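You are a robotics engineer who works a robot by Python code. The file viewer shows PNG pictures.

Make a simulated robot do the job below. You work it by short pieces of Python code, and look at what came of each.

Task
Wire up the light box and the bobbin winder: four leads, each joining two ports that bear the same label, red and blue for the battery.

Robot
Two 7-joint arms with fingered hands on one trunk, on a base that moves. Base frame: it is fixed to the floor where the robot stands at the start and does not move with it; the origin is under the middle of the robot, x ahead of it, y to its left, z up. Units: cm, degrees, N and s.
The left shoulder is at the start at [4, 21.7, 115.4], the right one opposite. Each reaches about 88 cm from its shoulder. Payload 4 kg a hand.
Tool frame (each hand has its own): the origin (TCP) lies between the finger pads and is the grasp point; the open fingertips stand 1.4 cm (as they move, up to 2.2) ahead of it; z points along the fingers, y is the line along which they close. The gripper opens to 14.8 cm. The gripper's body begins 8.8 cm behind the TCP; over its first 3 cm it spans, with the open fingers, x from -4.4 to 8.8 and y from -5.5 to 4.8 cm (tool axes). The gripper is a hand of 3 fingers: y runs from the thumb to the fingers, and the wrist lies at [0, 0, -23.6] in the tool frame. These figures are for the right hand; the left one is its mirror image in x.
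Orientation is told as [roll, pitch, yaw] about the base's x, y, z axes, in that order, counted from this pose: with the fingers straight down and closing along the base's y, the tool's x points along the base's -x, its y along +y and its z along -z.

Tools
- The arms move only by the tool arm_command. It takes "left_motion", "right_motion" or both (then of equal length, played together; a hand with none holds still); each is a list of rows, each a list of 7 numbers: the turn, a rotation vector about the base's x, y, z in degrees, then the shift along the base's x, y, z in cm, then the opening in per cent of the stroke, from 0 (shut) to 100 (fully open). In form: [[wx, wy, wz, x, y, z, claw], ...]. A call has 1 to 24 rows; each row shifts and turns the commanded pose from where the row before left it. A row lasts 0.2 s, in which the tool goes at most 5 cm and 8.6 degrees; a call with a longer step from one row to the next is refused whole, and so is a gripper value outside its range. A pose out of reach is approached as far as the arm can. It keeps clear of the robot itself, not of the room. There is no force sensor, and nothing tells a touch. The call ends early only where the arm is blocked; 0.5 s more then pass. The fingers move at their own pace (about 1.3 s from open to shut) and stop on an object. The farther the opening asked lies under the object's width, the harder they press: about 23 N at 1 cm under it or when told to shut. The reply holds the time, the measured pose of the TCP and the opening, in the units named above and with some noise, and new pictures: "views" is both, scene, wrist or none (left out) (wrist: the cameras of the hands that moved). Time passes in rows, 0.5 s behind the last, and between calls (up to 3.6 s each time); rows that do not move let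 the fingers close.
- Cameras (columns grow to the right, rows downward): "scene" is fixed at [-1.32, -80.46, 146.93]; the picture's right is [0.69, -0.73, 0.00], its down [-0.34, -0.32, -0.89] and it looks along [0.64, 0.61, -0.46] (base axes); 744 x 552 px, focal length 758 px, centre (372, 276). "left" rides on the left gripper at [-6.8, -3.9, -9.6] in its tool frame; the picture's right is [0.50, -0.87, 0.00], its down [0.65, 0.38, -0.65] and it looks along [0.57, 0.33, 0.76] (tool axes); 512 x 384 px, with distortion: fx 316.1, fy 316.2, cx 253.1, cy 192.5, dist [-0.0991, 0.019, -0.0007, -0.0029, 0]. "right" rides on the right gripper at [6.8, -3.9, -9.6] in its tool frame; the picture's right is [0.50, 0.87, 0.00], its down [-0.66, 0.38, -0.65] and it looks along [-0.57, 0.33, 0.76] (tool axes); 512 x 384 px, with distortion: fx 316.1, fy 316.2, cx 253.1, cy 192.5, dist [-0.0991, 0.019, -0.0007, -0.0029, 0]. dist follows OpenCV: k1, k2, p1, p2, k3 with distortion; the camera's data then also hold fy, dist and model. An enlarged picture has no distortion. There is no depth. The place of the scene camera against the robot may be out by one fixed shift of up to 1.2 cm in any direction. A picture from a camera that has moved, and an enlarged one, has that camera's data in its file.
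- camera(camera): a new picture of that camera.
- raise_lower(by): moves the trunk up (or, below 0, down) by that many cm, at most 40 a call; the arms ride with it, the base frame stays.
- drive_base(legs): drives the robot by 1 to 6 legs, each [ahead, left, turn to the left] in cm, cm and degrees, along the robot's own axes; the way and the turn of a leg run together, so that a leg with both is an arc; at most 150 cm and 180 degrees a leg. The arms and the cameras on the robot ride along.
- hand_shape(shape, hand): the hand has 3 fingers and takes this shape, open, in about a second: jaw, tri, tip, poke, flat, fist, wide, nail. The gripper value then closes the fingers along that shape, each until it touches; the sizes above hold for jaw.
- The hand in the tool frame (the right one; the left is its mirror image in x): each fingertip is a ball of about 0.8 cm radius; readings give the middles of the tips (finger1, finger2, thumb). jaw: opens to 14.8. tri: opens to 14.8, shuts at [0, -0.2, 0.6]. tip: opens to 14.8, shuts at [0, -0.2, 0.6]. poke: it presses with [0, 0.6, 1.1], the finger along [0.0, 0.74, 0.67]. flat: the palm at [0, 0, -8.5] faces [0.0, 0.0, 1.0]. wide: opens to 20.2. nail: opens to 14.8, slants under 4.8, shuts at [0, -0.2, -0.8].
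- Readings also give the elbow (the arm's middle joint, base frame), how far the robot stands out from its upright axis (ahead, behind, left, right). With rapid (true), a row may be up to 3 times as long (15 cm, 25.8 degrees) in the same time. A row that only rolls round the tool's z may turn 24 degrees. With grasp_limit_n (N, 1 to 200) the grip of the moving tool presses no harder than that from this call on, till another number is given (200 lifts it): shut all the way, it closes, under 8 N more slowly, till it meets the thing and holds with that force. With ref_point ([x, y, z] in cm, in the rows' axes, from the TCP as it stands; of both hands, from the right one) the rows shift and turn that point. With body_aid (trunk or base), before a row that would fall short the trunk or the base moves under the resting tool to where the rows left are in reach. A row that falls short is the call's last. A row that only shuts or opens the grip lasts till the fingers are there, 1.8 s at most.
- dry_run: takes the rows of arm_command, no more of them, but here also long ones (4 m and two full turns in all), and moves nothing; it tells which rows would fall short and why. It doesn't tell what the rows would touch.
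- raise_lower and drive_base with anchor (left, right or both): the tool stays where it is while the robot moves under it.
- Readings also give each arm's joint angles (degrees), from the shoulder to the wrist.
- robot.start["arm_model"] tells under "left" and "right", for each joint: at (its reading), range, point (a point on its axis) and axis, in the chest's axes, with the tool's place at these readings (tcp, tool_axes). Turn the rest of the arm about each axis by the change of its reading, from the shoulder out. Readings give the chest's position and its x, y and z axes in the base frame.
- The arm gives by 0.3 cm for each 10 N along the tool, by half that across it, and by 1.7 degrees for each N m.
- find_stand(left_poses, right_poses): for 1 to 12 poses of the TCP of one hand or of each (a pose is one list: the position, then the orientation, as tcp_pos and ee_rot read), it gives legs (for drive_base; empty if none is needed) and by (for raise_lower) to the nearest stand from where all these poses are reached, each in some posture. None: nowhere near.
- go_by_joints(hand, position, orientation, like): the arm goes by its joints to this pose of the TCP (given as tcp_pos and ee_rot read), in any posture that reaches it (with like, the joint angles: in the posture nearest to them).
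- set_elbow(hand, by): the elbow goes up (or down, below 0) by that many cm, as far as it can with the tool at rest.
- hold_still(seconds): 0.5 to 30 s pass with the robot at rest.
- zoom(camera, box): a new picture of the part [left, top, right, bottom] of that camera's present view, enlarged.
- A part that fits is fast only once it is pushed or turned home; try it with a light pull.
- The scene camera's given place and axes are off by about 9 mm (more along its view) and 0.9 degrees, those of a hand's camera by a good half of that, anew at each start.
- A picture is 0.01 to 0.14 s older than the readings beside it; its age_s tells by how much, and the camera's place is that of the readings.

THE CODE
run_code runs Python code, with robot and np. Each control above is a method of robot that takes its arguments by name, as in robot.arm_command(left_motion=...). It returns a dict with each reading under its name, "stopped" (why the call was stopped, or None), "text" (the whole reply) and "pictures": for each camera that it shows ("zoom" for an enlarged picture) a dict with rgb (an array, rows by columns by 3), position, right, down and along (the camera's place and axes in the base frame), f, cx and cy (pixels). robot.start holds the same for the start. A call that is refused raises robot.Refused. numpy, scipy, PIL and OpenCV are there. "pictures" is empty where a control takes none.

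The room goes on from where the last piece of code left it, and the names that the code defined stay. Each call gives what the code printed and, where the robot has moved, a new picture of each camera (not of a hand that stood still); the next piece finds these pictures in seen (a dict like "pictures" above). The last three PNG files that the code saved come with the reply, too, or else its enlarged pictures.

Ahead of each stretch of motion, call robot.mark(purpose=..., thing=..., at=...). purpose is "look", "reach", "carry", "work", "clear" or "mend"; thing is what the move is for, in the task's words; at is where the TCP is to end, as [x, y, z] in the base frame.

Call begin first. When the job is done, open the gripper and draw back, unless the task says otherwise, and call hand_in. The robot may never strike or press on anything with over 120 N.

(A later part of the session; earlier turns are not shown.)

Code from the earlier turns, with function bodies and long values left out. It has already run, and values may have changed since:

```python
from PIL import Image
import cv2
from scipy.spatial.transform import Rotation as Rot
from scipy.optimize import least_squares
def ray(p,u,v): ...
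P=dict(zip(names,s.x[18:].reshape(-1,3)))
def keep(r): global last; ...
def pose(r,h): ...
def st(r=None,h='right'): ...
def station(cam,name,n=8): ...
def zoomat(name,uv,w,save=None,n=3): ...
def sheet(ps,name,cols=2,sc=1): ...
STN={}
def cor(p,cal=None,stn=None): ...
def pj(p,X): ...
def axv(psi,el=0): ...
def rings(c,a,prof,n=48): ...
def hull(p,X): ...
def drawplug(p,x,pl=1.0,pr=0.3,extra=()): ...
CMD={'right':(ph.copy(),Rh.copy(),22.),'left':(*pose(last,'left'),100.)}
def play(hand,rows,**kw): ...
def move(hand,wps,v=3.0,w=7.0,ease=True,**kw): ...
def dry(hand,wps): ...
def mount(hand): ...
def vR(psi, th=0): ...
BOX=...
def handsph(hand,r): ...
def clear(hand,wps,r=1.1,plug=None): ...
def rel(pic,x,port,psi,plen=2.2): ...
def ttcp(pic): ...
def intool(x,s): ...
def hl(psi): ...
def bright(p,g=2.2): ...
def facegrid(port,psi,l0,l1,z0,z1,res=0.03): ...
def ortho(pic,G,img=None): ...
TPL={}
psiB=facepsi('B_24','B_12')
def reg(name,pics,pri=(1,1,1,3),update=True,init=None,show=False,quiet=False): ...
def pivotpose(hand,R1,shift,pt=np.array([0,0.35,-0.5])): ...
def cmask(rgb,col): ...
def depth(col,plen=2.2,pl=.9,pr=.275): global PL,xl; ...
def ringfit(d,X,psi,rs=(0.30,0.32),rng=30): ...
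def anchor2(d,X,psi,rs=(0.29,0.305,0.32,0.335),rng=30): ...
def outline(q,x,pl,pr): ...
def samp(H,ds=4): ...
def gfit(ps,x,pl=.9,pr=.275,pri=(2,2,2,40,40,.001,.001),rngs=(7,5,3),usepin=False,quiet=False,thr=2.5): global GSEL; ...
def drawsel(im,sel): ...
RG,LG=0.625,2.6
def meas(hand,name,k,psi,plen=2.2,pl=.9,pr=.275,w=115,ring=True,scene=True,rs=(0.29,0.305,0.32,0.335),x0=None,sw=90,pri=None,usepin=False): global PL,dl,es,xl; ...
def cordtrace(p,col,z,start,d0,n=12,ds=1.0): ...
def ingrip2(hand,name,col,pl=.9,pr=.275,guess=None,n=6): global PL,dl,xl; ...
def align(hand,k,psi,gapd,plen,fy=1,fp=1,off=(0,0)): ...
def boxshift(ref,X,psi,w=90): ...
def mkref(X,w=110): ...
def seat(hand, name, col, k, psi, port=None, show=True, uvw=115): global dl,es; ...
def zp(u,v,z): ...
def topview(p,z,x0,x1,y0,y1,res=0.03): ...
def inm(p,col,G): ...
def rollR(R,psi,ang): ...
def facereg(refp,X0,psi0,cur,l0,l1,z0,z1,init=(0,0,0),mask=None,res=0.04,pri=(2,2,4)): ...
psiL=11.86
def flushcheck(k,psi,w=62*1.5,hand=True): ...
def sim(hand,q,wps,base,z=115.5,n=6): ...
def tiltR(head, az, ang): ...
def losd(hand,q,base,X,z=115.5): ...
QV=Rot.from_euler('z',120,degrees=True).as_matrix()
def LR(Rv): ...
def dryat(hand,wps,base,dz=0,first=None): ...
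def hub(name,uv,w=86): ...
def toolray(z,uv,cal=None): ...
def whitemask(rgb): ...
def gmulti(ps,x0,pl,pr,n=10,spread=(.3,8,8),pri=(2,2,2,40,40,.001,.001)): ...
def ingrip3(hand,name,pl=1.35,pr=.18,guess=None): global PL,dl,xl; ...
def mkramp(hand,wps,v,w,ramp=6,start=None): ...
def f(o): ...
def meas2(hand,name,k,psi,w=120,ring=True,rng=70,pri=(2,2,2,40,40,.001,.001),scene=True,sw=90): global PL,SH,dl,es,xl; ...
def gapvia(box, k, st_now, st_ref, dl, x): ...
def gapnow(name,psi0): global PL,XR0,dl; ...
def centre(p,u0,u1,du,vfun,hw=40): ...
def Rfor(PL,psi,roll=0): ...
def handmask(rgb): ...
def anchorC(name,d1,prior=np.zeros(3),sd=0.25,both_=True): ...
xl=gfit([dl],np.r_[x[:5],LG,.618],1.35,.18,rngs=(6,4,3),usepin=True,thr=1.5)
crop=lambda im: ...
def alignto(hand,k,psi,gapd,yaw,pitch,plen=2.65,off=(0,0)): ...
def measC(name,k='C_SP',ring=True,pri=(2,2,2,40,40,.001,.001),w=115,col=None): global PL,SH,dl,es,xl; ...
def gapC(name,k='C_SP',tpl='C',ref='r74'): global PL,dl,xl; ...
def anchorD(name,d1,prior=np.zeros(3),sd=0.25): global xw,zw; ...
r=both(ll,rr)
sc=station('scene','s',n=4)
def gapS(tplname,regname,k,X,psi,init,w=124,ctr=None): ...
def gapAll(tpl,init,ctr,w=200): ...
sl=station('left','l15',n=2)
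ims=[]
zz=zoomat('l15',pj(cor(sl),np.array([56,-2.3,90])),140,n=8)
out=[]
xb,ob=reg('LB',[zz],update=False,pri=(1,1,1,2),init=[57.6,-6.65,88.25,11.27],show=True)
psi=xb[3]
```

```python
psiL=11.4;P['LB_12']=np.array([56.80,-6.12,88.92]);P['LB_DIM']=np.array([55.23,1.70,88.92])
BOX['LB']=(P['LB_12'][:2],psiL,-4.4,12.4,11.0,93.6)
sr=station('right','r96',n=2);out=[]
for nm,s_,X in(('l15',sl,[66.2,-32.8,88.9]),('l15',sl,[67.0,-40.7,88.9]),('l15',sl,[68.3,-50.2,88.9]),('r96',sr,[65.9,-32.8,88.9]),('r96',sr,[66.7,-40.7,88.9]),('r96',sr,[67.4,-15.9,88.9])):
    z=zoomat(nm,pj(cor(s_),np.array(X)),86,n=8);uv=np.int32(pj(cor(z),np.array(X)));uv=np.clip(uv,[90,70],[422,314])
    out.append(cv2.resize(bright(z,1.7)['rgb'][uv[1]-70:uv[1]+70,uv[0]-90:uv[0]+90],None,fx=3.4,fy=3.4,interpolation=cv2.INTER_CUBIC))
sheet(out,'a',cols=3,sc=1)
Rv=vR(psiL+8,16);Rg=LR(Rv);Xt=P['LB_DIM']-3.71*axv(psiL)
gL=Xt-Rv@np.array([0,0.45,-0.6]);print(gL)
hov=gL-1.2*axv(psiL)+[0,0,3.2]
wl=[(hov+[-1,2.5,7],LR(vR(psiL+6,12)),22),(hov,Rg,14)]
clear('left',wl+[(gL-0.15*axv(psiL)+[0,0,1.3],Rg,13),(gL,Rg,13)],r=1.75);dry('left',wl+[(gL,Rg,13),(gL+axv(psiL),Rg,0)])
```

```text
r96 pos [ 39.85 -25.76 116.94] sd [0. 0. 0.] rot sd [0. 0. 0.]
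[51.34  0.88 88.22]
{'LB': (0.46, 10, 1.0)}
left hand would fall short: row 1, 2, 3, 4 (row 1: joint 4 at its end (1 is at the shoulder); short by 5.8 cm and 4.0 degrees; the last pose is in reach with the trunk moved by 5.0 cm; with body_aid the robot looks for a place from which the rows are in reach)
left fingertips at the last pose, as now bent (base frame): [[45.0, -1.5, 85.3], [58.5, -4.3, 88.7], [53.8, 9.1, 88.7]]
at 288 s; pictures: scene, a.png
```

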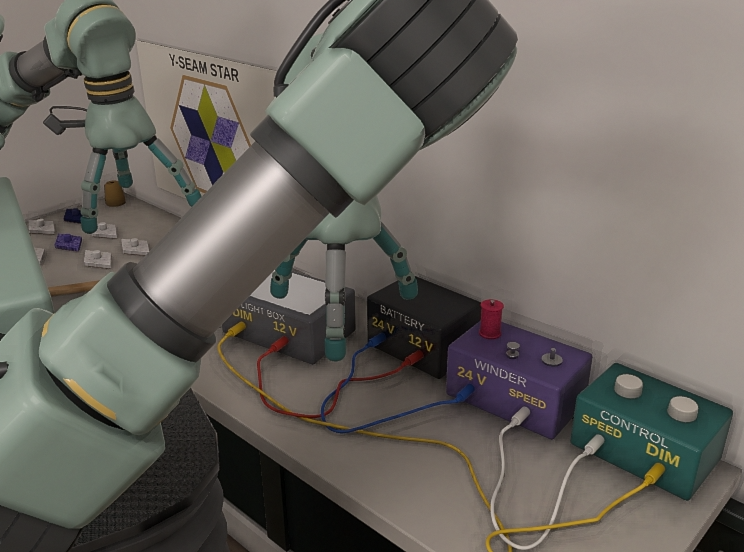

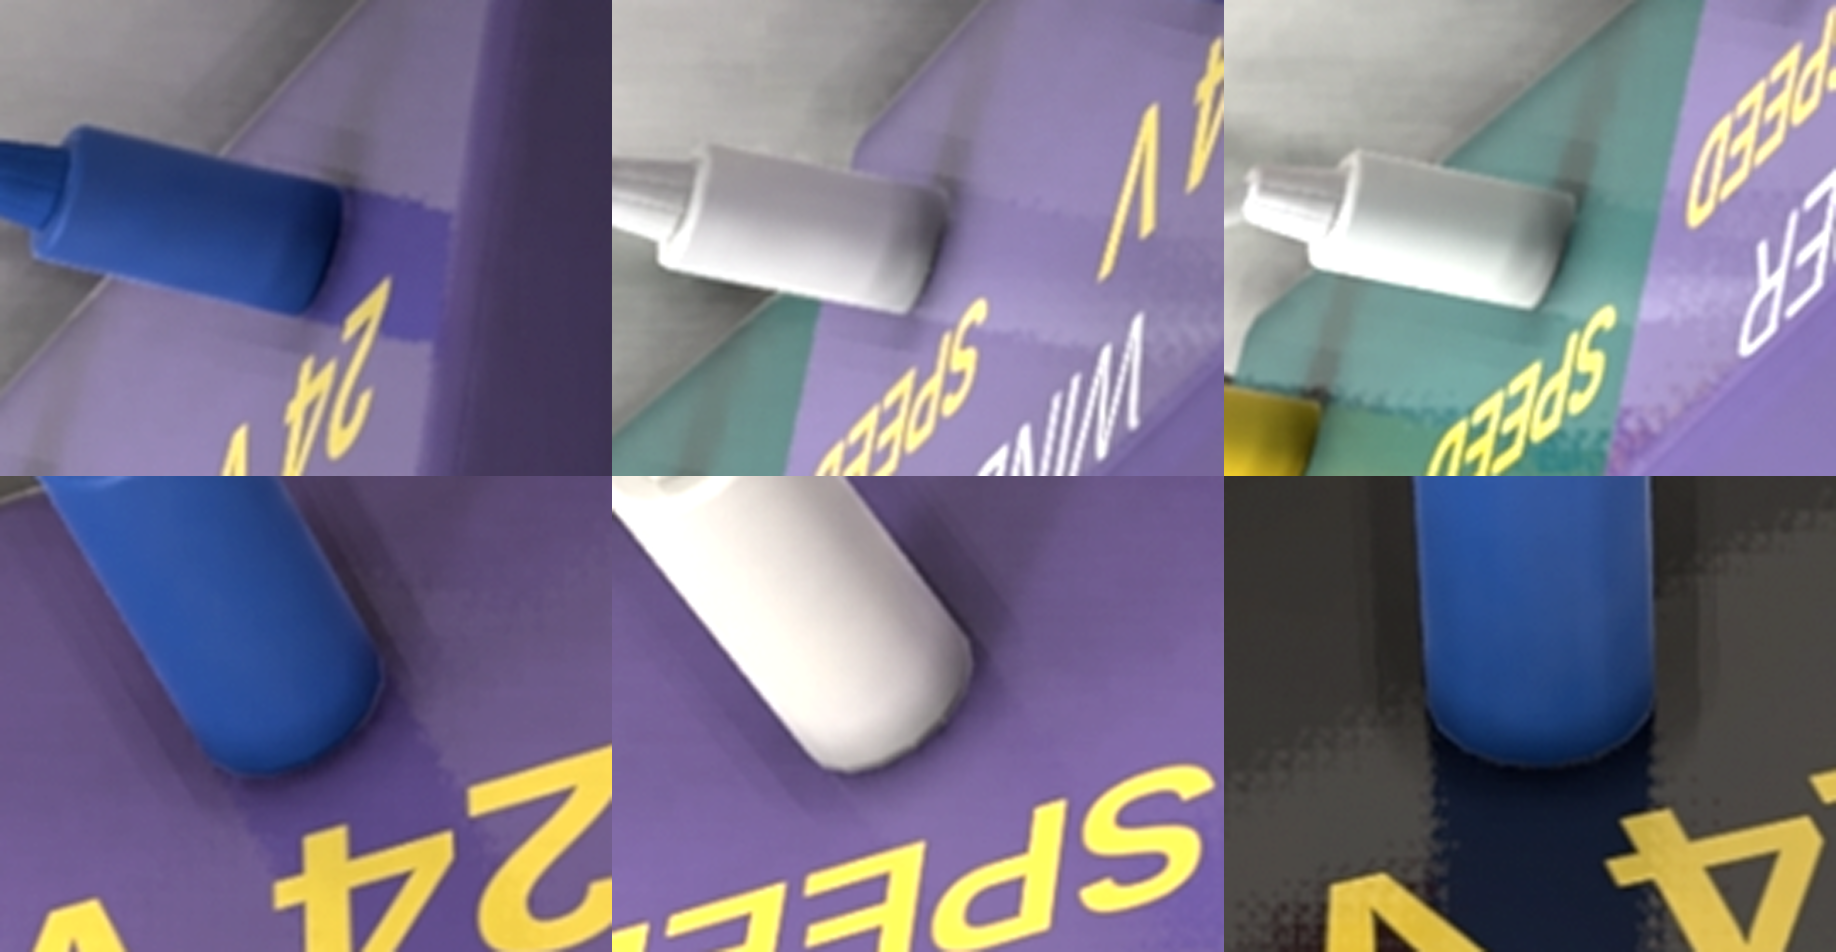

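```python
Rg=vR(psiL+9,15);gR=Xt-Rg@np.array([0,0.45,-0.6]);hov=gR-1.2*axv(psiL)+[0,0,3.2];print(gR)
wr=[((46,-12,102),vR(30,8),35),(hov+[-1,-2,4],vR(psiL+11,14),16),(hov,Rg,14)]
clear('right',wr+[(gR-0.15*axv(psiL)+[0,0,1.3],Rg,13),(gR,Rg,13)],r=1.75);dry('right',wr+[(gR,Rg,13),(gR+axv(psiL),Rg,0)])
h,l,u=hl(psiL);top=P['LB_DIM']+8.3*h+0.5*l;top[2]=93.6;print(top)
for hd in(10,-20,-50):
    Rs=LR(vR(hd,0));print(hd,'cam',top+Rs@mount('left')[0]);dry('left',[((58,10,103),Rs,30),(top+[0,0,2],Rs,12),(top,Rs,12)])
S=handsph('right',1.75);XR=gR+0.8*h+S[:,:3]@Rg.T
for hd in(10,-20,-50):
    SL=handsph('left',1.7);XL=top+SL[:,:3]@LR(vR(hd,0)).T
    print(hd,(np.linalg.norm(XR[:,None]-XL[None],axis=2)-S[:,3][:,None]-SL[:,3][None]).min())
```

```text
[51.33  0.87 88.22]
{'LB': (0.3, 10, 1.0)}
right hand would fall short: row 2, 3, 4, 5 (row 2: joint 2 at its end (1 is at the shoulder); short by 0.6 cm and 0.0 degrees; no clear posture reaches the last pose from here; it does with the base 7.1 cm ahead and 7.1 to the left; it does with the tool turned by [14.0, 5.0, 4.0] degrees about the base axes; with body_aid the robot looks for a place from which the rows are in reach)
right fingertips at the last pose, as now bent (base frame): [[53.9, 9.0, 89.1], [58.8, -4.3, 89.1], [45.2, -1.7, 85.8]]
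[63.27  3.83 93.6 ]
10 cam [ 58.22   9.84 103.2 ]
every row is in reach
left fingertips at the last pose, as now bent (base frame): [[55.2, 2.4, 93.0], [68.5, -2.5, 93.0], [66.0, 11.5, 93.0]]
-20 cam [ 61.9   11.56 103.2 ]
every row is in reach
left fingertips at the last pose, as now bent (base frame): [[55.5, 6.6, 93.0], [64.7, -4.3, 93.0], [69.5, 9.1, 93.0]]
-50 cam [ 65.95  11.21 103.2 ]
every row is in reach
left fingertips at the last pose, as now bent (base frame): [[58.0, 10.1, 93.0], [60.4, -3.9, 93.0], [71.3, 5.2, 93.0]]
10 2.693280971064003
-20 4.346635046511415
-50 5.101920557861248
at 288 s; pictures: scene
```

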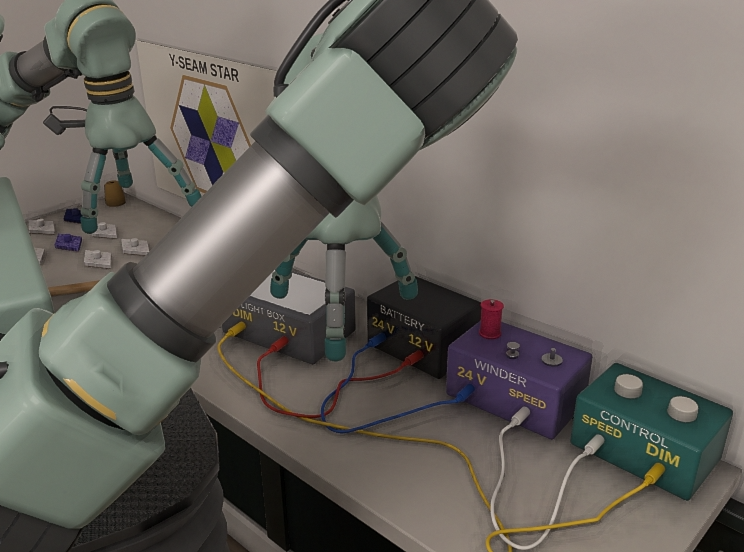

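```python
R0=np.diag([-1.,1,-1])
def pz(p,R): return [*map(float,p),*map(float,Rot.from_matrix(R@R0.T).as_euler('xyz',degrees=True))]
print(pz(*CMD['right'][:2]))
Rs=LR(vR(-20,0));RgL=LR(vR(psiL+8,16))
print('A',robot.find_stand(right_poses=[pz(hov+[-1,-2,4],Rg),pz(hov,Rg),pz(gR,Rg),pz(gR+h,Rg)],left_poses=[pz(top+[0,0,4],Rs),pz(top,Rs)])['text'])
print('B',robot.find_stand(left_poses=[pz(hov+[-1,2,5],RgL),pz(hov,RgL),pz(gL,RgL),pz(gL+h,RgL)])['text'])
topR=P['LB_12']+7.5*h+1.0*l;topR[2]=93.6;RsR=tiltR(40,225,15)
print('C',robot.find_stand(left_poses=[pz(hov+[-1,2,5],RgL),pz(hov,RgL),pz(gL,RgL),pz(gL+h,RgL)],right_poses=[pz(topR+[0,0,4],RsR),pz(topR,RsR)])['text'])
```

```text
[47.0, -28.0, 107.0, -6.3611093629270335e-15, 0.0, -48.00000000000005]
A legs: [[0.0, 7.5, 0.0]]
by: 0.0
B legs: [[-7.5, 0.0, 0.0]]
by: 0.0
C legs: [[0.0, 15.0, 0.0]]
by: -10.0
at 288 s; pictures: scene
```

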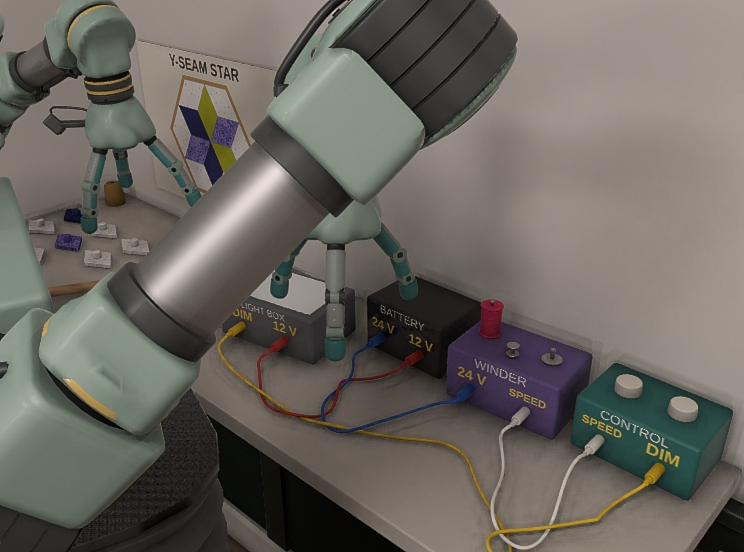

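```python
q=dict(robot.start['pictures']['scene']);q['cam']='scene';q=cor(q)
for uv in((152,362),(100,378),(45,400),(30,405)):
    o,d=ray(q,*uv);print(uv,o+d*(85.97-o[2])/d[2])
print(r['text'])
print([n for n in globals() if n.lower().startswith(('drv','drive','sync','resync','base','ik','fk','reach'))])
```

```text
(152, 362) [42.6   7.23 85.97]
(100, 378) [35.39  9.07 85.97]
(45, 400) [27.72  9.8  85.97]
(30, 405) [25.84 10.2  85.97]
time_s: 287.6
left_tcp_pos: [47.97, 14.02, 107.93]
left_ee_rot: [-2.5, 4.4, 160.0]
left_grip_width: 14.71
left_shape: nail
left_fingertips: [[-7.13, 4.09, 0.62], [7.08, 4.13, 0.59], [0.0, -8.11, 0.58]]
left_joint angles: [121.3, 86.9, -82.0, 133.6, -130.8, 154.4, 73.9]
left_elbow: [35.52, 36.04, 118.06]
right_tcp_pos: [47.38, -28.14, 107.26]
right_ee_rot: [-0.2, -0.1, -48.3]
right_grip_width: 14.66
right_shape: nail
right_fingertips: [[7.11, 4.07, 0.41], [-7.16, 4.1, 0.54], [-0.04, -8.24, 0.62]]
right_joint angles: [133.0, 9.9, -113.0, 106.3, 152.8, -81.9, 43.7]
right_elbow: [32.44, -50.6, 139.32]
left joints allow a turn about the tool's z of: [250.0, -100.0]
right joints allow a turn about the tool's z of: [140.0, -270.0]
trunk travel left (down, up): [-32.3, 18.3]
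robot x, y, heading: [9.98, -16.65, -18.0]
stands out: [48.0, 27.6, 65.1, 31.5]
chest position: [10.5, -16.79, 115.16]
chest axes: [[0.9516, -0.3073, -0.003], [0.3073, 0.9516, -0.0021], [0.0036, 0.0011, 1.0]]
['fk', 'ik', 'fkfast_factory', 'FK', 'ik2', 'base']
at 288 s; pictures: none, as the robot has not moved
```

```python
a=robot.start['pictures']
print(robot.start['text'][:1500] if 'text' in robot.start else robot.start.keys())
sheet([cv2.resize(bright(a['scene'],1.5)['rgb'][250:552,0:330],None,fx=2,fy=2),cv2.resize(bright(sc,1.5)['rgb'][250:552,0:330],None,fx=2,fy=2),bright(a['left'],1.2)['rgb'],bright(sl,1.2)['rgb']],'a',cols=2,sc=1)
```

```text
time_s: 0.0
left_tcp_pos: [55.38, 15.86, 118.07]
left_ee_rot: [0.1, 0.0, 0.1]
left_grip_width: 14.81
left_shape: jaw
left_fingertips: [[-7.11, 4.07, 0.66], [7.1, 4.08, 0.6], [-0.04, -8.15, 0.65]]
left_joint angles: [125.7, 21.1, -107.5, 65.3, -102.9, 125.6, -92.2]
left_elbow: [32.99, 32.15, 135.37]
right_tcp_pos: [38.04, -24.32, 117.36]
right_ee_rot: [0.1, 0.0, 0.1]
right_grip_width: 14.81
right_shape: jaw
right_fingertips: [[7.08, 4.06, 0.64], [-7.08, 4.11, 0.57], [-0.01, -8.15, 0.67]]
right_joint angles: [-16.0, 146.4, 33.3, 110.2, -65.1, 92.2, 102.0]
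right_elbow: [14.66, -40.61, 144.81]
trunk travel left (down, up): [-32.5, 18.1]
robot x, y, heading: [-0.1, 0.12, 0.1]
stands out: [64.8, 27.6, 39.9, 48.4]
chest position: [0.37, -0.16, 115.41]
chest axes: [[1.0, 0.0, -0.0041], [0.0, 1.0, 0.0005], [0.0041, -0.0005, 1.0]]
at 288 s; pictures: a.png
```

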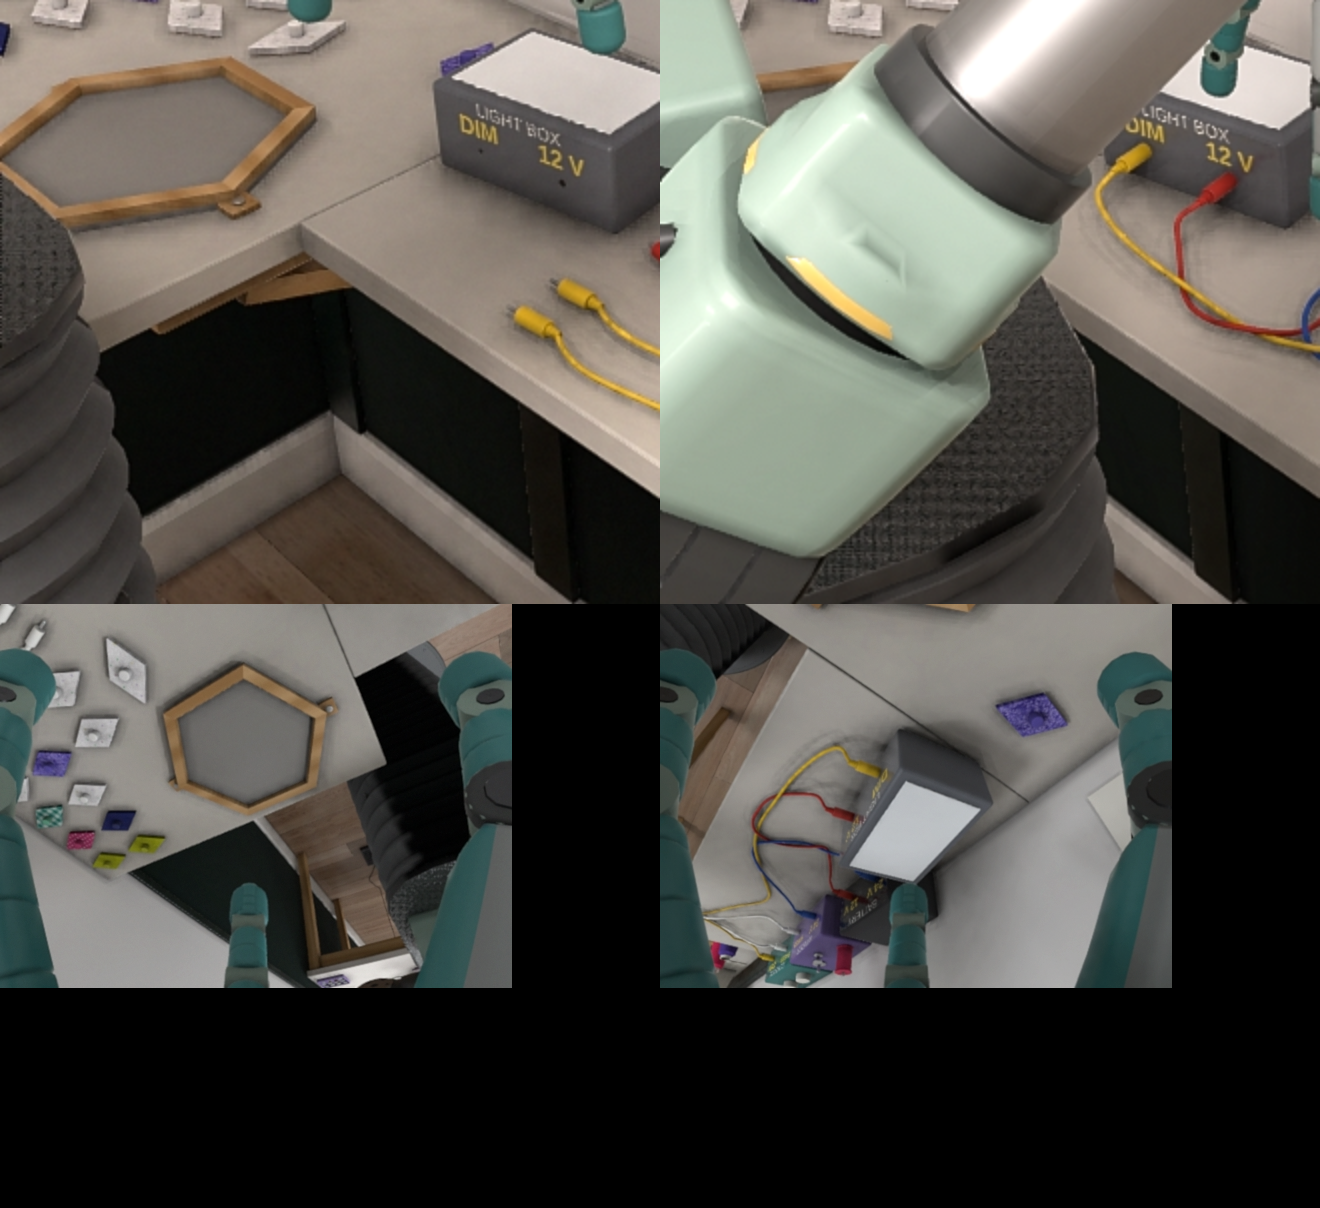

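```python
RgL=LR(vR(psiL+8,14));Rv=vR(psiL+8,14);gL=Xt-Rv@np.array([0,0.45,-0.6]);hovL=gL-0.8*h+[0,0,3.2]
for dz in(12,16):
    d_=np.array([0,0,-dz]);print(dz)
    dry('left',[(CMD['left'][0]+d_,CMD['left'][1],100),(hovL+[-0.3,6,8]+d_,LR(vR(psiL+3,8)),30),(hovL+[0,1.5,2.5]+d_,LR(vR(psiL+7,12)),16),(hovL+d_,RgL,14),(gL+d_,RgL,13),(gL+h+d_,LR(vR(psiL+8,16)),0),(gL-1.5*h+[0,0,3]+d_,LR(vR(psiL+8,14)),16)])
```

```text
12
every row is in reach
left fingertips at the last pose, as now bent (base frame): [[42.4, -2.1, 76.6], [56.0, -4.8, 79.6], [51.3, 8.6, 79.6]]
16
every row is in reach
left fingertips at the last pose, as now bent (base frame): [[42.4, -2.1, 72.6], [56.0, -4.8, 75.6], [51.3, 8.6, 75.6]]
at 288 s; pictures: scene
```

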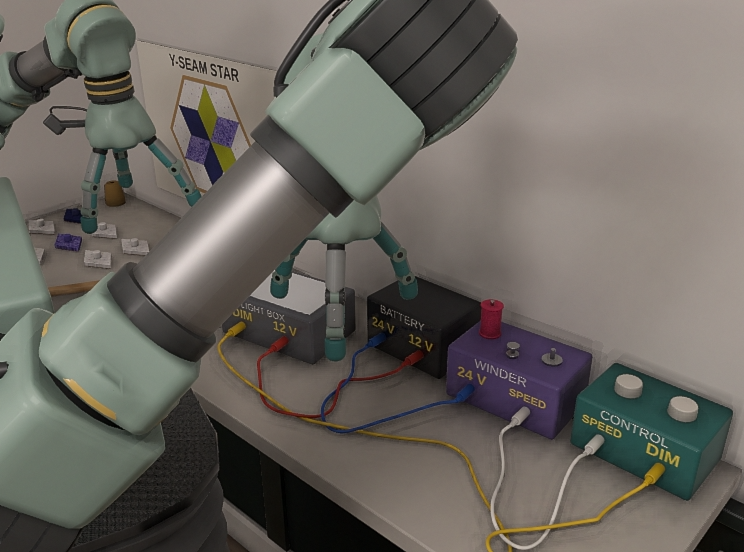

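```python
robot.mark(purpose='mend',thing='yellow DIM lead, plug in the light box stands 1 mm proud',at=[float(v) for v in hovL])
r=keep(robot.raise_lower(by=14,anchor='both'));print(r['stopped']);st(r,'left');st(r,'right')
for hd in('left','right'):
    pm,Rm=pose(r,hd);print(hd,pm-CMD[hd][0],np.degrees(Rot.from_matrix(Rm@CMD[hd][1].T).as_rotvec()))
wl=[(hovL+[-0.3,6,8.5],LR(vR(psiL+3,8)),22),(hovL+[0,1.5,2.5],LR(vR(psiL+7,12)),15),(hovL,RgL,14)]
clear('left',wl,r=2.3);dry('left',wl+[(gL,RgL,13),(gL+h,LR(vR(psiL+8,16)),0)])
```

```text
None
t 290.4 stopped None [47.98, 14.09, 107.87] [-2.6, 4.3, 160.0] w 14.71 [[-7.13, 4.09, 0.62], [7.08, 4.13, 0.59], [0.03, -8.21, 0.64]] q [108.7, 95.6, -101.2, 143.0, -129.0, 116.1, 96.6] el [31.48, 37.46, 128.46] chest [10.54, -16.72, 129.16]
t 290.4 stopped None [47.39, -28.16, 107.22] [-0.2, -0.1, -48.3] w 14.68 [[7.07, 4.13, 0.56], [-7.16, 4.1, 0.54], [-0.04, -8.24, 0.62]] q [119.5, 6.1, -121.4, 113.3, 127.9, -65.0, 50.4] el [37.75, -49.95, 146.05] chest [10.54, -16.72, 129.16]
left [-0.02  0.09 -0.13] [ 0.1  -0.01  0.1 ]
right [ 0.39 -0.16  0.22] [-0.21  0.08 -0.3 ]
{'LB': (1.34, 8, 0.97)}
every row is in reach
left fingertips at the last pose, as now bent (base frame): [[45.0, -1.5, 85.4], [58.5, -4.3, 88.8], [53.8, 9.1, 88.8]]
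at 290 s; pictures: scene
```

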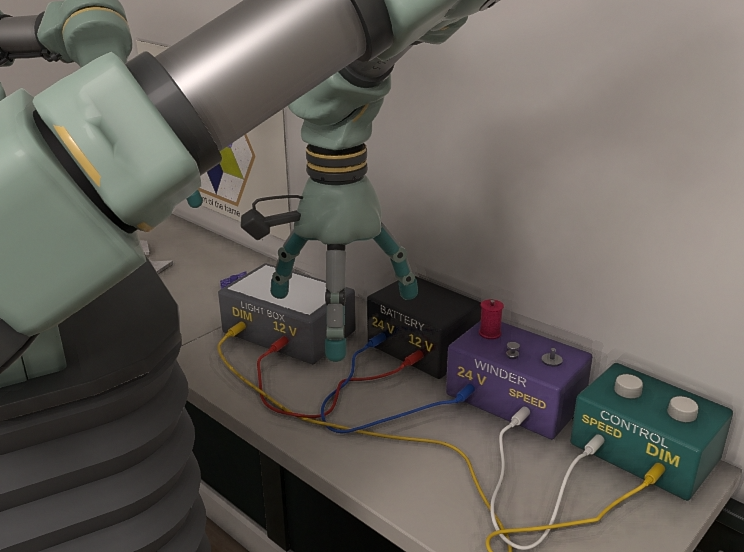

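```python
r=move('left',wl,v=1.5,w=4)
s=station('left','l16',n=2);sc=station('scene','s',n=4)
Image.fromarray(cv2.resize(bright(s,1.2)['rgb'],None,fx=2,fy=2,interpolation=cv2.INTER_CUBIC)).save('c.png')
es=zoomat('s',pj(cor(sc),P['LB_DIM']-3*h+[0,0,1]),160,n=4);Image.fromarray(bright(es,1.5)['rgb']).save('a.png')
```

```text
t 294.2 stopped None [50.36, 0.77, 91.57] [-7.0, 11.9, 168.5] w 2.03 [[-1.56, 0.86, -0.86], [1.48, 0.87, -0.79], [0.05, -1.8, -0.8]] q [79.3, 59.1, -115.5, 140.8, -163.1, 98.1, 157.5] el [49.32, 24.43, 123.99] chest [10.59, -16.88, 129.14]
  meas-cmd [-0.17  0.06  0.14] [-0.06  0.21 -0.17]
l16 pos [42.42  5.06 99.8 ] sd [0. 0. 0.] rot sd [0. 0. 0.]
s pos [ -1.32 -80.46 146.93] sd [0. 0. 0.] rot sd [0. 0. 0.]
at 294 s; pictures: scene, left, c.png, a.png
```

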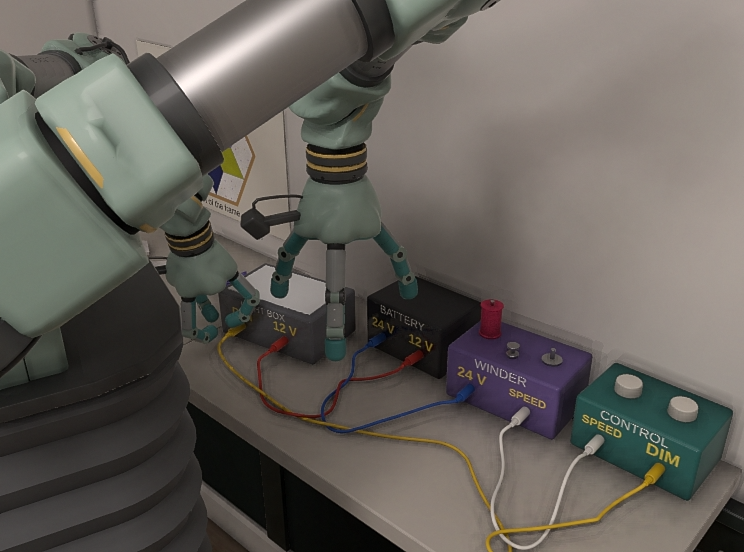

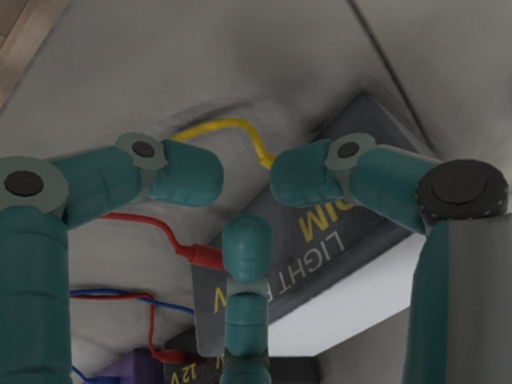

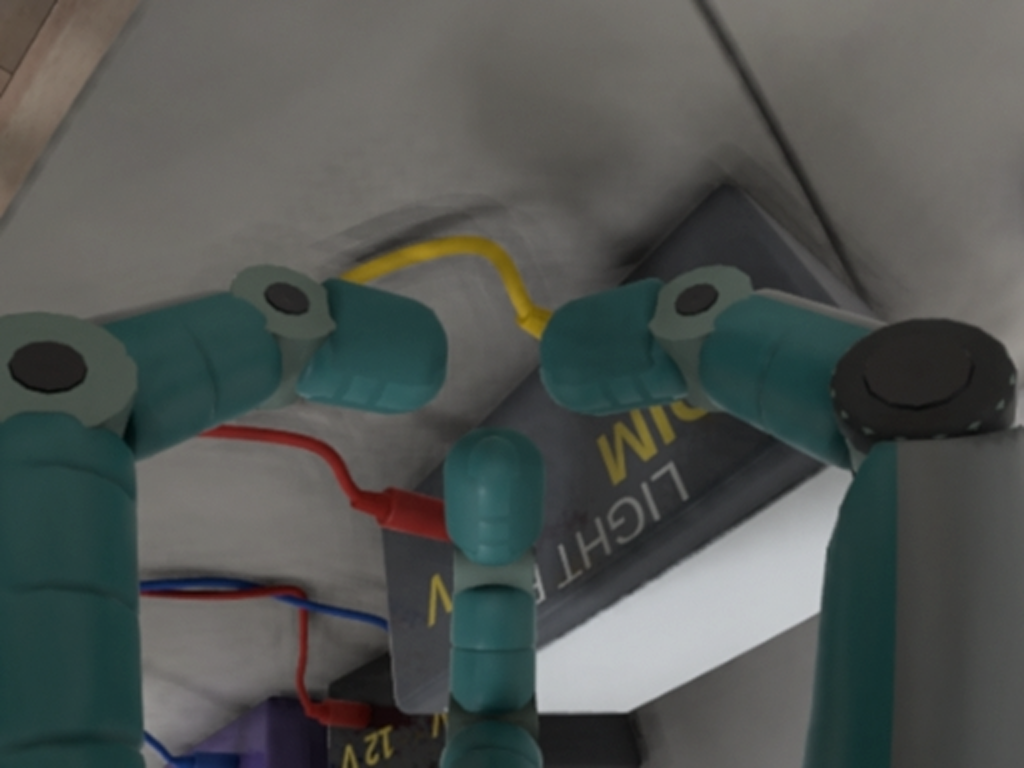

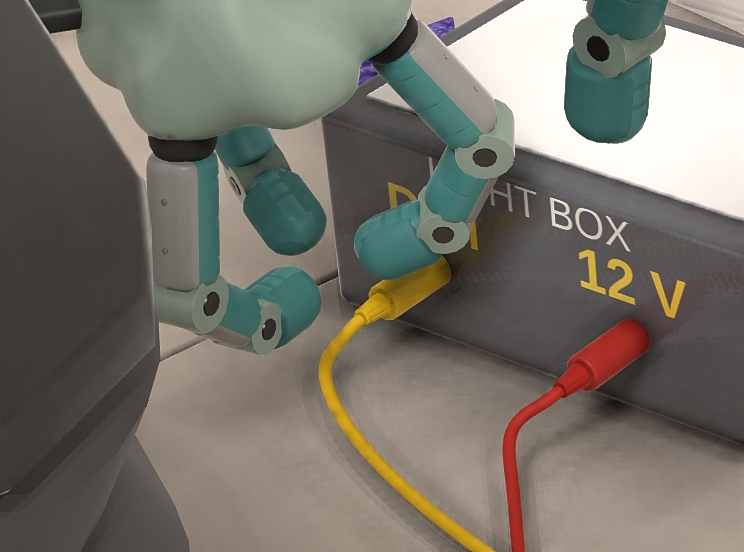

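```python
NOMASK=False
TPL['LB']['pose']=np.r_[P['LB_12'],psiL]
q=cor(s);G=facegrid(P['LB_12'],psiL,-3,10.5,0.85,2.85,0.04)
o1=ortho(s,G);ims_=[cv2.resize(np.vstack([TPL['LB']['rgb'],o1]),None,fx=4,fy=4)]
Image.fromarray(np.clip(ims_[0]*1.6,0,255).astype(np.uint8)).save('b.png')
zr=zoomat('l16',(200,255),86,n=4);zy=zoomat('l16',(270,165),86,n=4);zm=zoomat('l16',(320,220),86,n=4)
xr=np.r_[P['LB_12']-1.3*h,psiL,0,LG,.618];xy=np.r_[P['LB_DIM']-1.4*h,psiL,0,LG,.618]
def dt(z,x):
    im=drawplug(bright(z,1.5),x,.01,.005);t=x[:3]-2.33*axv(x[3]);H=hull(cor(z),rings(x[:3],axv(x[3]),[(-1.3,.42),(-2.33,.3)]))
    cv2.polylines(im,[np.int32(H)],True,(0,255,255),1);return im
sheet([dt(zr,xr),dt(zy,xy)],'a',cols=2,sc=1.5)
```

```text
at 294 s; pictures: b.png, a.png
```

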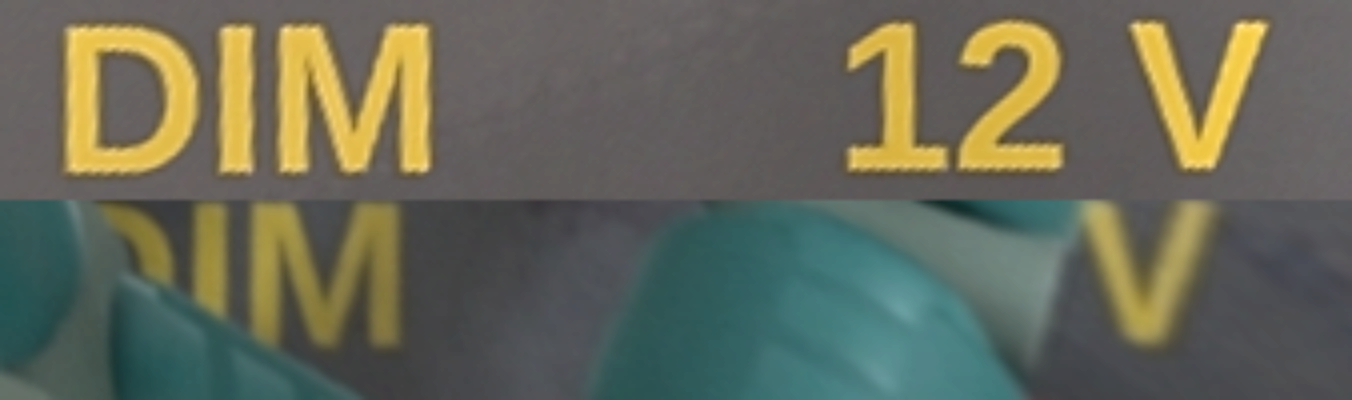

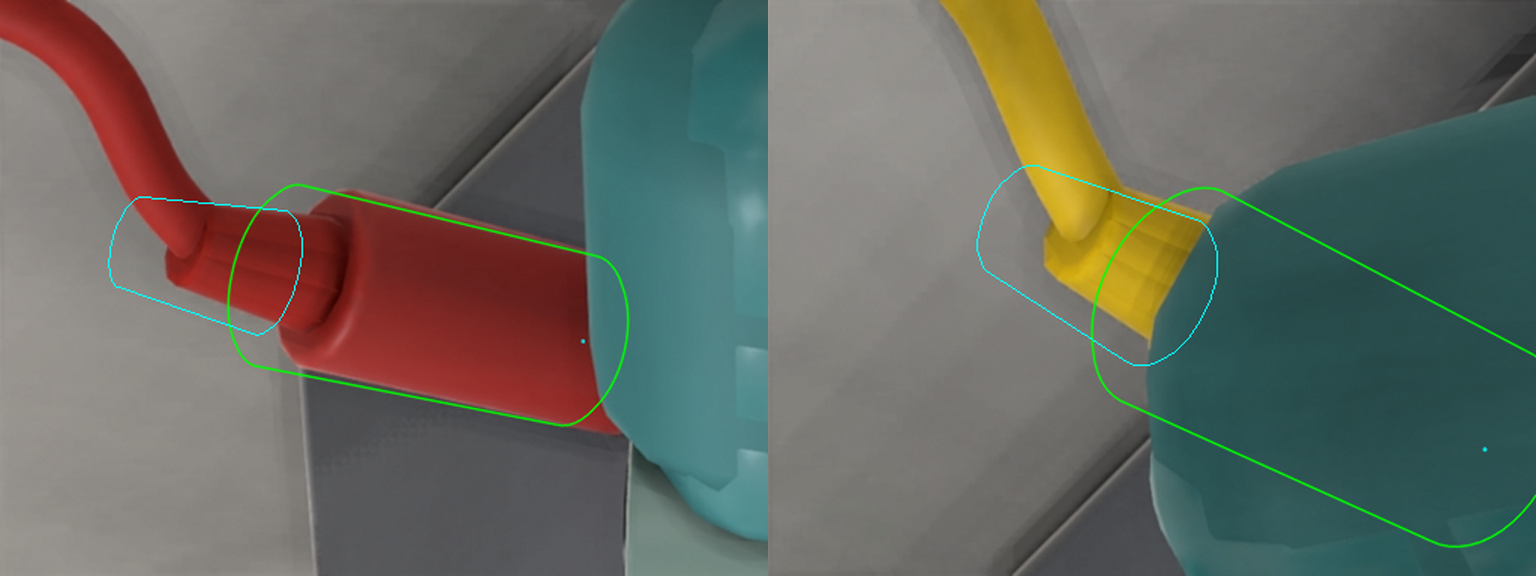

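```python
h,l,u=hl(psiL);A=P['LB_12']
obs=[(q,pj(q,A+6.48*l+1.37*u),A+6.18*l+1.13*u,1),(q,pj(q,A-0.95*l+1.42*u),A-1.48*l+1.15*u,1)]
Xr=A-2.6*h;obs.append((cor(zr),pj(cor(zr),Xr)+np.array([52,4])/1.5,Xr,1))
Xy=P['LB_DIM']-3.72*h;obs.append((cor(zy),pj(cor(zy),Xy)+np.array([65,5])/1.5,Xy,1))
def f(o):
    rr_=[]
    for q_,uv,X,w_ in obs:
        oo,d=ray(q_,*uv);v=X-(oo+o);rr_.append((v-d*(v@d))*w_)
    return np.concatenate(rr_+[o*0.03])
s_=least_squares(f,np.zeros(3));SHL=s_.x;print(SHL,s_.fun.round(2))
STN['l16']=np.r_[SHL,0,0,0];pt,Rt=ttcp(s);off=pt-CMD['left'][0];print('true-cmd',off)
gL2=gL-off;print(gL2)
# check against the scene picture: fingertip balls
im=bright(es,1.5)['rgb'].copy()
for t_ in r['left_fingertips']:
    X=pt+Rt@np.array(t_);uv=pj(cor(es),X);rad=np.linalg.norm(pj(cor(es),X+0.8*cor(es)['right'])-uv);cv2.circle(im,tuple(np.int32(uv)),int(rad),(0,255,0),1)
Image.fromarray(cv2.resize(im[130:400,170:530],None,fx=3,fy=3,interpolation=cv2.INTER_CUBIC)).save('a.png')
```

```text
[-0.28 -0.19 -0.02] [ 0.02  0.02  0.01 -0.    0.   -0.   -0.01 -0.   -0.02 -0.   -0.02  0.01 -0.01 -0.01 -0.  ]
true-cmd [-0.36 -0.23 -0.01]
[51.67  1.1  88.24]
at 294 s; pictures: a.png
```

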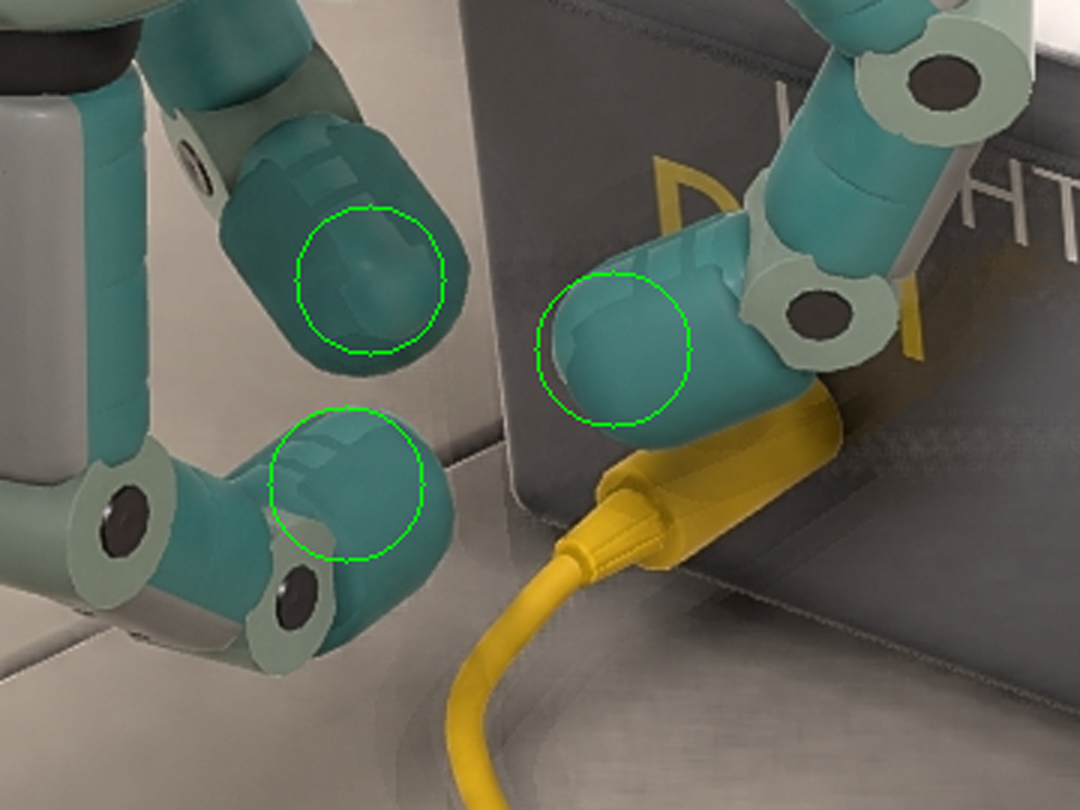

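```python
gL2=gL-off+[-0.08,0.04,0.05]
robot.mark(purpose='mend',thing='yellow DIM lead, grasp the plug in the light box',at=[float(v) for v in gL2])
r=move('left',[(gL2-0.25*h+[0,0,1.4],RgL,14),(gL2,RgL,14)],v=0.7,w=3)
s=station('left','l17',n=2);STN['l17']=np.r_[SHL,0,0,0]
dl=zoomat('l17',(275,215),170,n=4)
x3=gmulti([dl],xy,.01,.005,n=5,spread=(.12,1,1),pri=(2,2,2,2,2,.001,.001));c_,a_=intool(x3,dl);print('virtual tail',QV@(c_-2.33*a_),'axis',QV@a_)
es=zoomat('s',pj(cor(sc),P['LB_DIM']-2.5*h+[0,0,0.5]),124,n=6)
sheet([dt(dl,x3),bright(es,1.5)['rgb']],'a',cols=2,sc=1.4)
```

```text
t 296.0 stopped None [51.5, 1.01, 88.38] [-6.9, 11.9, 168.4] w 1.99 [[-1.56, 0.86, -0.86], [1.48, 0.87, -0.79], [0.05, -1.8, -0.8]] q [75.7, 58.6, -116.9, 135.3, -164.7, 92.3, 158.3] el [49.09, 24.61, 122.93] chest [10.72, -16.89, 129.27]
  meas-cmd [-0.09 -0.13  0.09] [-0.16  0.23 -0.29]
l17 pos [43.6   5.47 96.83] sd [0. 0. 0.] rot sd [0. 0. 0.]
gmulti 71
gfit [53.83  1.38 89.25] psi 12.8 el 1.6 L 2.60 r 0.618 n [(73, 0)] med 0.24
tool: centre [ 2.45 -1.02 -0.17] axis [ 0.9  -0.39  0.21] tail [ 0.36 -0.12 -0.66] pin tip [ 4.43 -1.87  0.3 ]
virtual tail [-0.08  0.37 -0.66] axis [-0.11  0.97  0.21]
at 296 s; pictures: scene, left
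```

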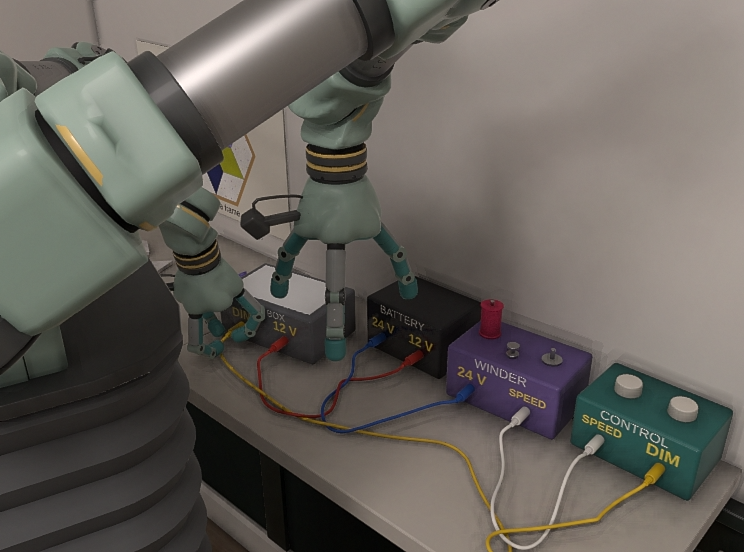

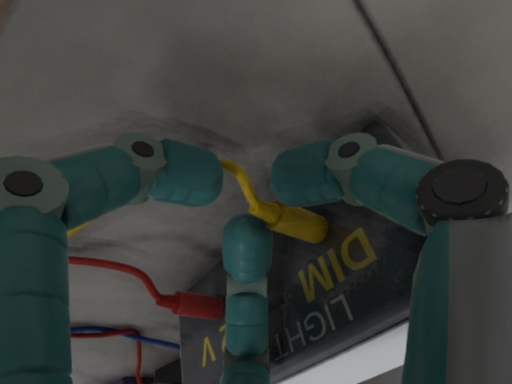

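```python
T=dict(TPL['LB']);lat=T['loc'][...,1];keepc=lat[0]>5.4
for k in('m','loc','near','rgb'):T[k]=np.ascontiguousarray(T[k][:,keepc])
T['ports']={'LB_DIM':np.array([0,7.98,0.02])};T['pose']=np.r_[P['LB_12'],psiL];TPL['LD']=T
def gapL(name):
    global dl,xl
    s=station('left',name,n=2);STN[name]=np.r_[SHL,0,0,0]
    z=zoomat(name,pj(cor(s),P['LB_DIM']+[0,0,1.2]),130,n=6)
    xb_,ob_=reg('LD',[z],update=False,pri=(1,1,1,0.5));X=ob_['LB_DIM']
    dl=zoomat(name,pj(cor(s),X-1.0*axv(psiL)),115,n=6)
    x=gmulti([dl],np.r_[X-1.38*axv(psiL),psiL,0,LG,.618],.01,.005,n=5,spread=(.1,1,1),pri=(2,2,2,3,3,.001,.001));c_,a_=intool(x,dl);xl=x;print('virtual tail',QV@(c_-2.33*a_))
    e=rel(dl,x,X,psiL,1.3);v=X-cor(dl)['position'];v/=np.linalg.norm(v);v=np.array(hl(psiL))@v
    t=-(e[1]*v[1]+e[2]*v[2])/(v[1]**2+v[2]**2);print('shoulder gap %.2f'%(-(e[0]+t*v[0])),'off-axis',(e+t*v)[1:],'port',X)
    sheet([drawplug(bright(dl,1.7),x,.01,.005,[X]),bright(zoomat(name,pj(cor(s),X),86,n=6),2.2)],'g',sc=1.4)
gapL('l18')
```

```text
l18 pos [43.6   5.47 96.83] sd [0. 0. 0.] rot sd [0. 0. 0.]
reg LD [56.91 -6.26 89.15 11.26] moved [ 0.11 -0.14  0.23 -0.14] rms 0.057 seen 0.77
gmulti 107
gfit [53.89  1.38 89.23] psi 12.0 el 0.6 L 2.60 r 0.618 n [(111, 0)] med 0.21
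tool: centre [ 2.5  -1.02 -0.14] axis [ 0.9  -0.37  0.23] tail [ 0.4  -0.16 -0.67] pin tip [ 4.48 -1.84  0.36]
virtual tail [-0.06  0.43 -0.67]
tip rel port: ahead -0.17 left 0.12 up 0.08 | yaw 0.6 pitch 0.6
shoulder gap 0.02 off-axis [ 0.03 -0.02] port [55.35  1.57 89.17]
at 296 s; pictures: g.png
```

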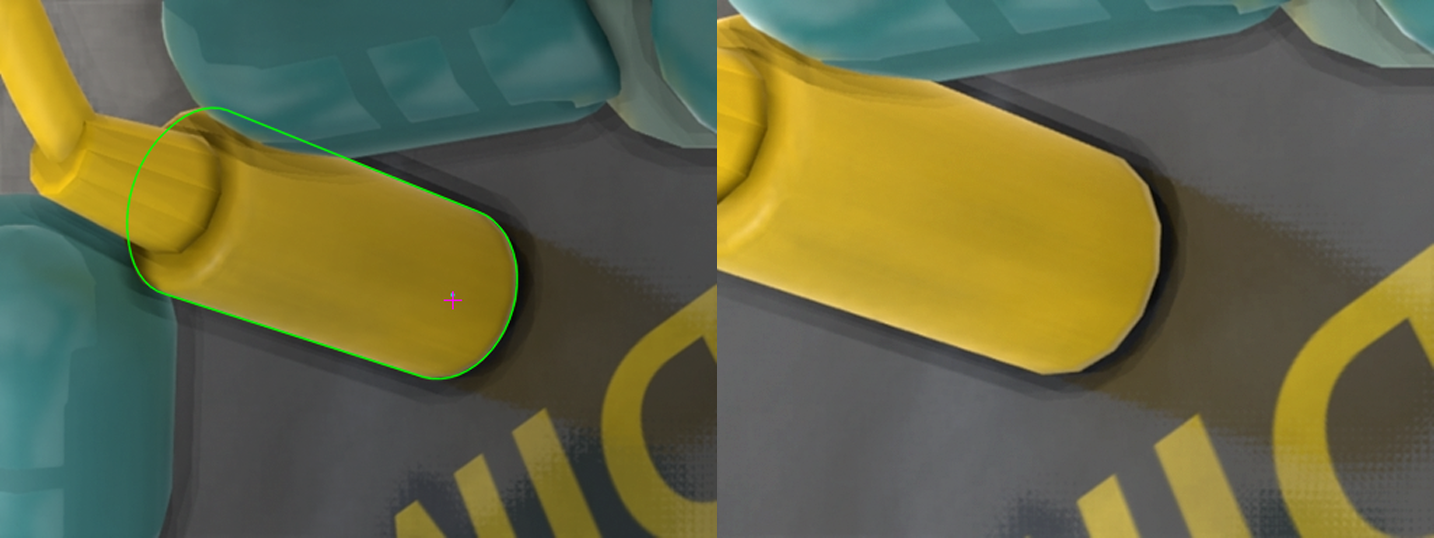

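```python
r=play('left',[[0,0,0,0,0,0,0]]*4,grasp_limit_n=5)
R1=LR(vR(psiL+8,15.5));wp=pivotpose('left',R1,0.78*h,pt=QV.T@np.array([0,0.43,-0.62]))
robot.mark(purpose='work',thing='yellow DIM lead, press home in the light box',at=[float(v) for v in wp[0]])
r=move('left',[wp],v=0.16,w=1,ease=False)
gapL('l19')
```

```text
t 297.5 stopped None [51.43, 1.12, 88.25] [-6.9, 11.9, 168.4] w 0.18 [[-0.51, 0.39, -0.73], [0.96, 0.72, -0.92], [0.0, -0.88, -0.77]] q [75.6, 58.6, -116.9, 135.3, -164.6, 92.3, 158.2] el [49.09, 24.61, 122.93] chest [10.69, -16.89, 129.27]
  meas-cmd [-0.16 -0.02 -0.04] [-0.16  0.23 -0.29]
t 298.9 stopped None [52.13, 1.32, 88.39] [-7.9, 13.1, 168.5] w 0.18 [[-0.51, 0.39, -0.73], [0.92, 0.77, -0.94], [0.03, -0.81, -0.76]] q [81.8, 56.4, -124.9, 134.8, -164.5, 89.4, 163.1] el [49.97, 23.3, 124.6] chest [10.52, -16.84, 129.1]
  meas-cmd [-0.25  0.02  0.11] [0.06 0.27 0.03]
l19 pos [44.03  5.63 96.57] sd [0.01 0.   0.  ] rot sd [0. 0. 0.]
reg LD [57.26 -5.9  89.04  9.99] moved [ 0.46  0.22  0.12 -1.41] rms 0.052 seen 0.83
gmulti 79
gfit [54.5   1.74 89.08] psi 11.1 el 0.2 L 2.60 r 0.618 n [(82, 0)] med 0.24
tool: centre [ 2.48 -1.1  -0.07] axis [ 0.9  -0.35  0.26] tail [ 0.39 -0.28 -0.66] pin tip [ 4.46 -1.88  0.5 ]
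virtual tail [ 0.05  0.47 -0.66]
tip rel port: ahead -0.09 left 0.05 up 0.03 | yaw -0.3 pitch 0.2
shoulder gap 0.03 off-axis [ 0.02 -0.01] port [55.87  1.96 89.06]
at 301 s; pictures: scene, left, g.png
```

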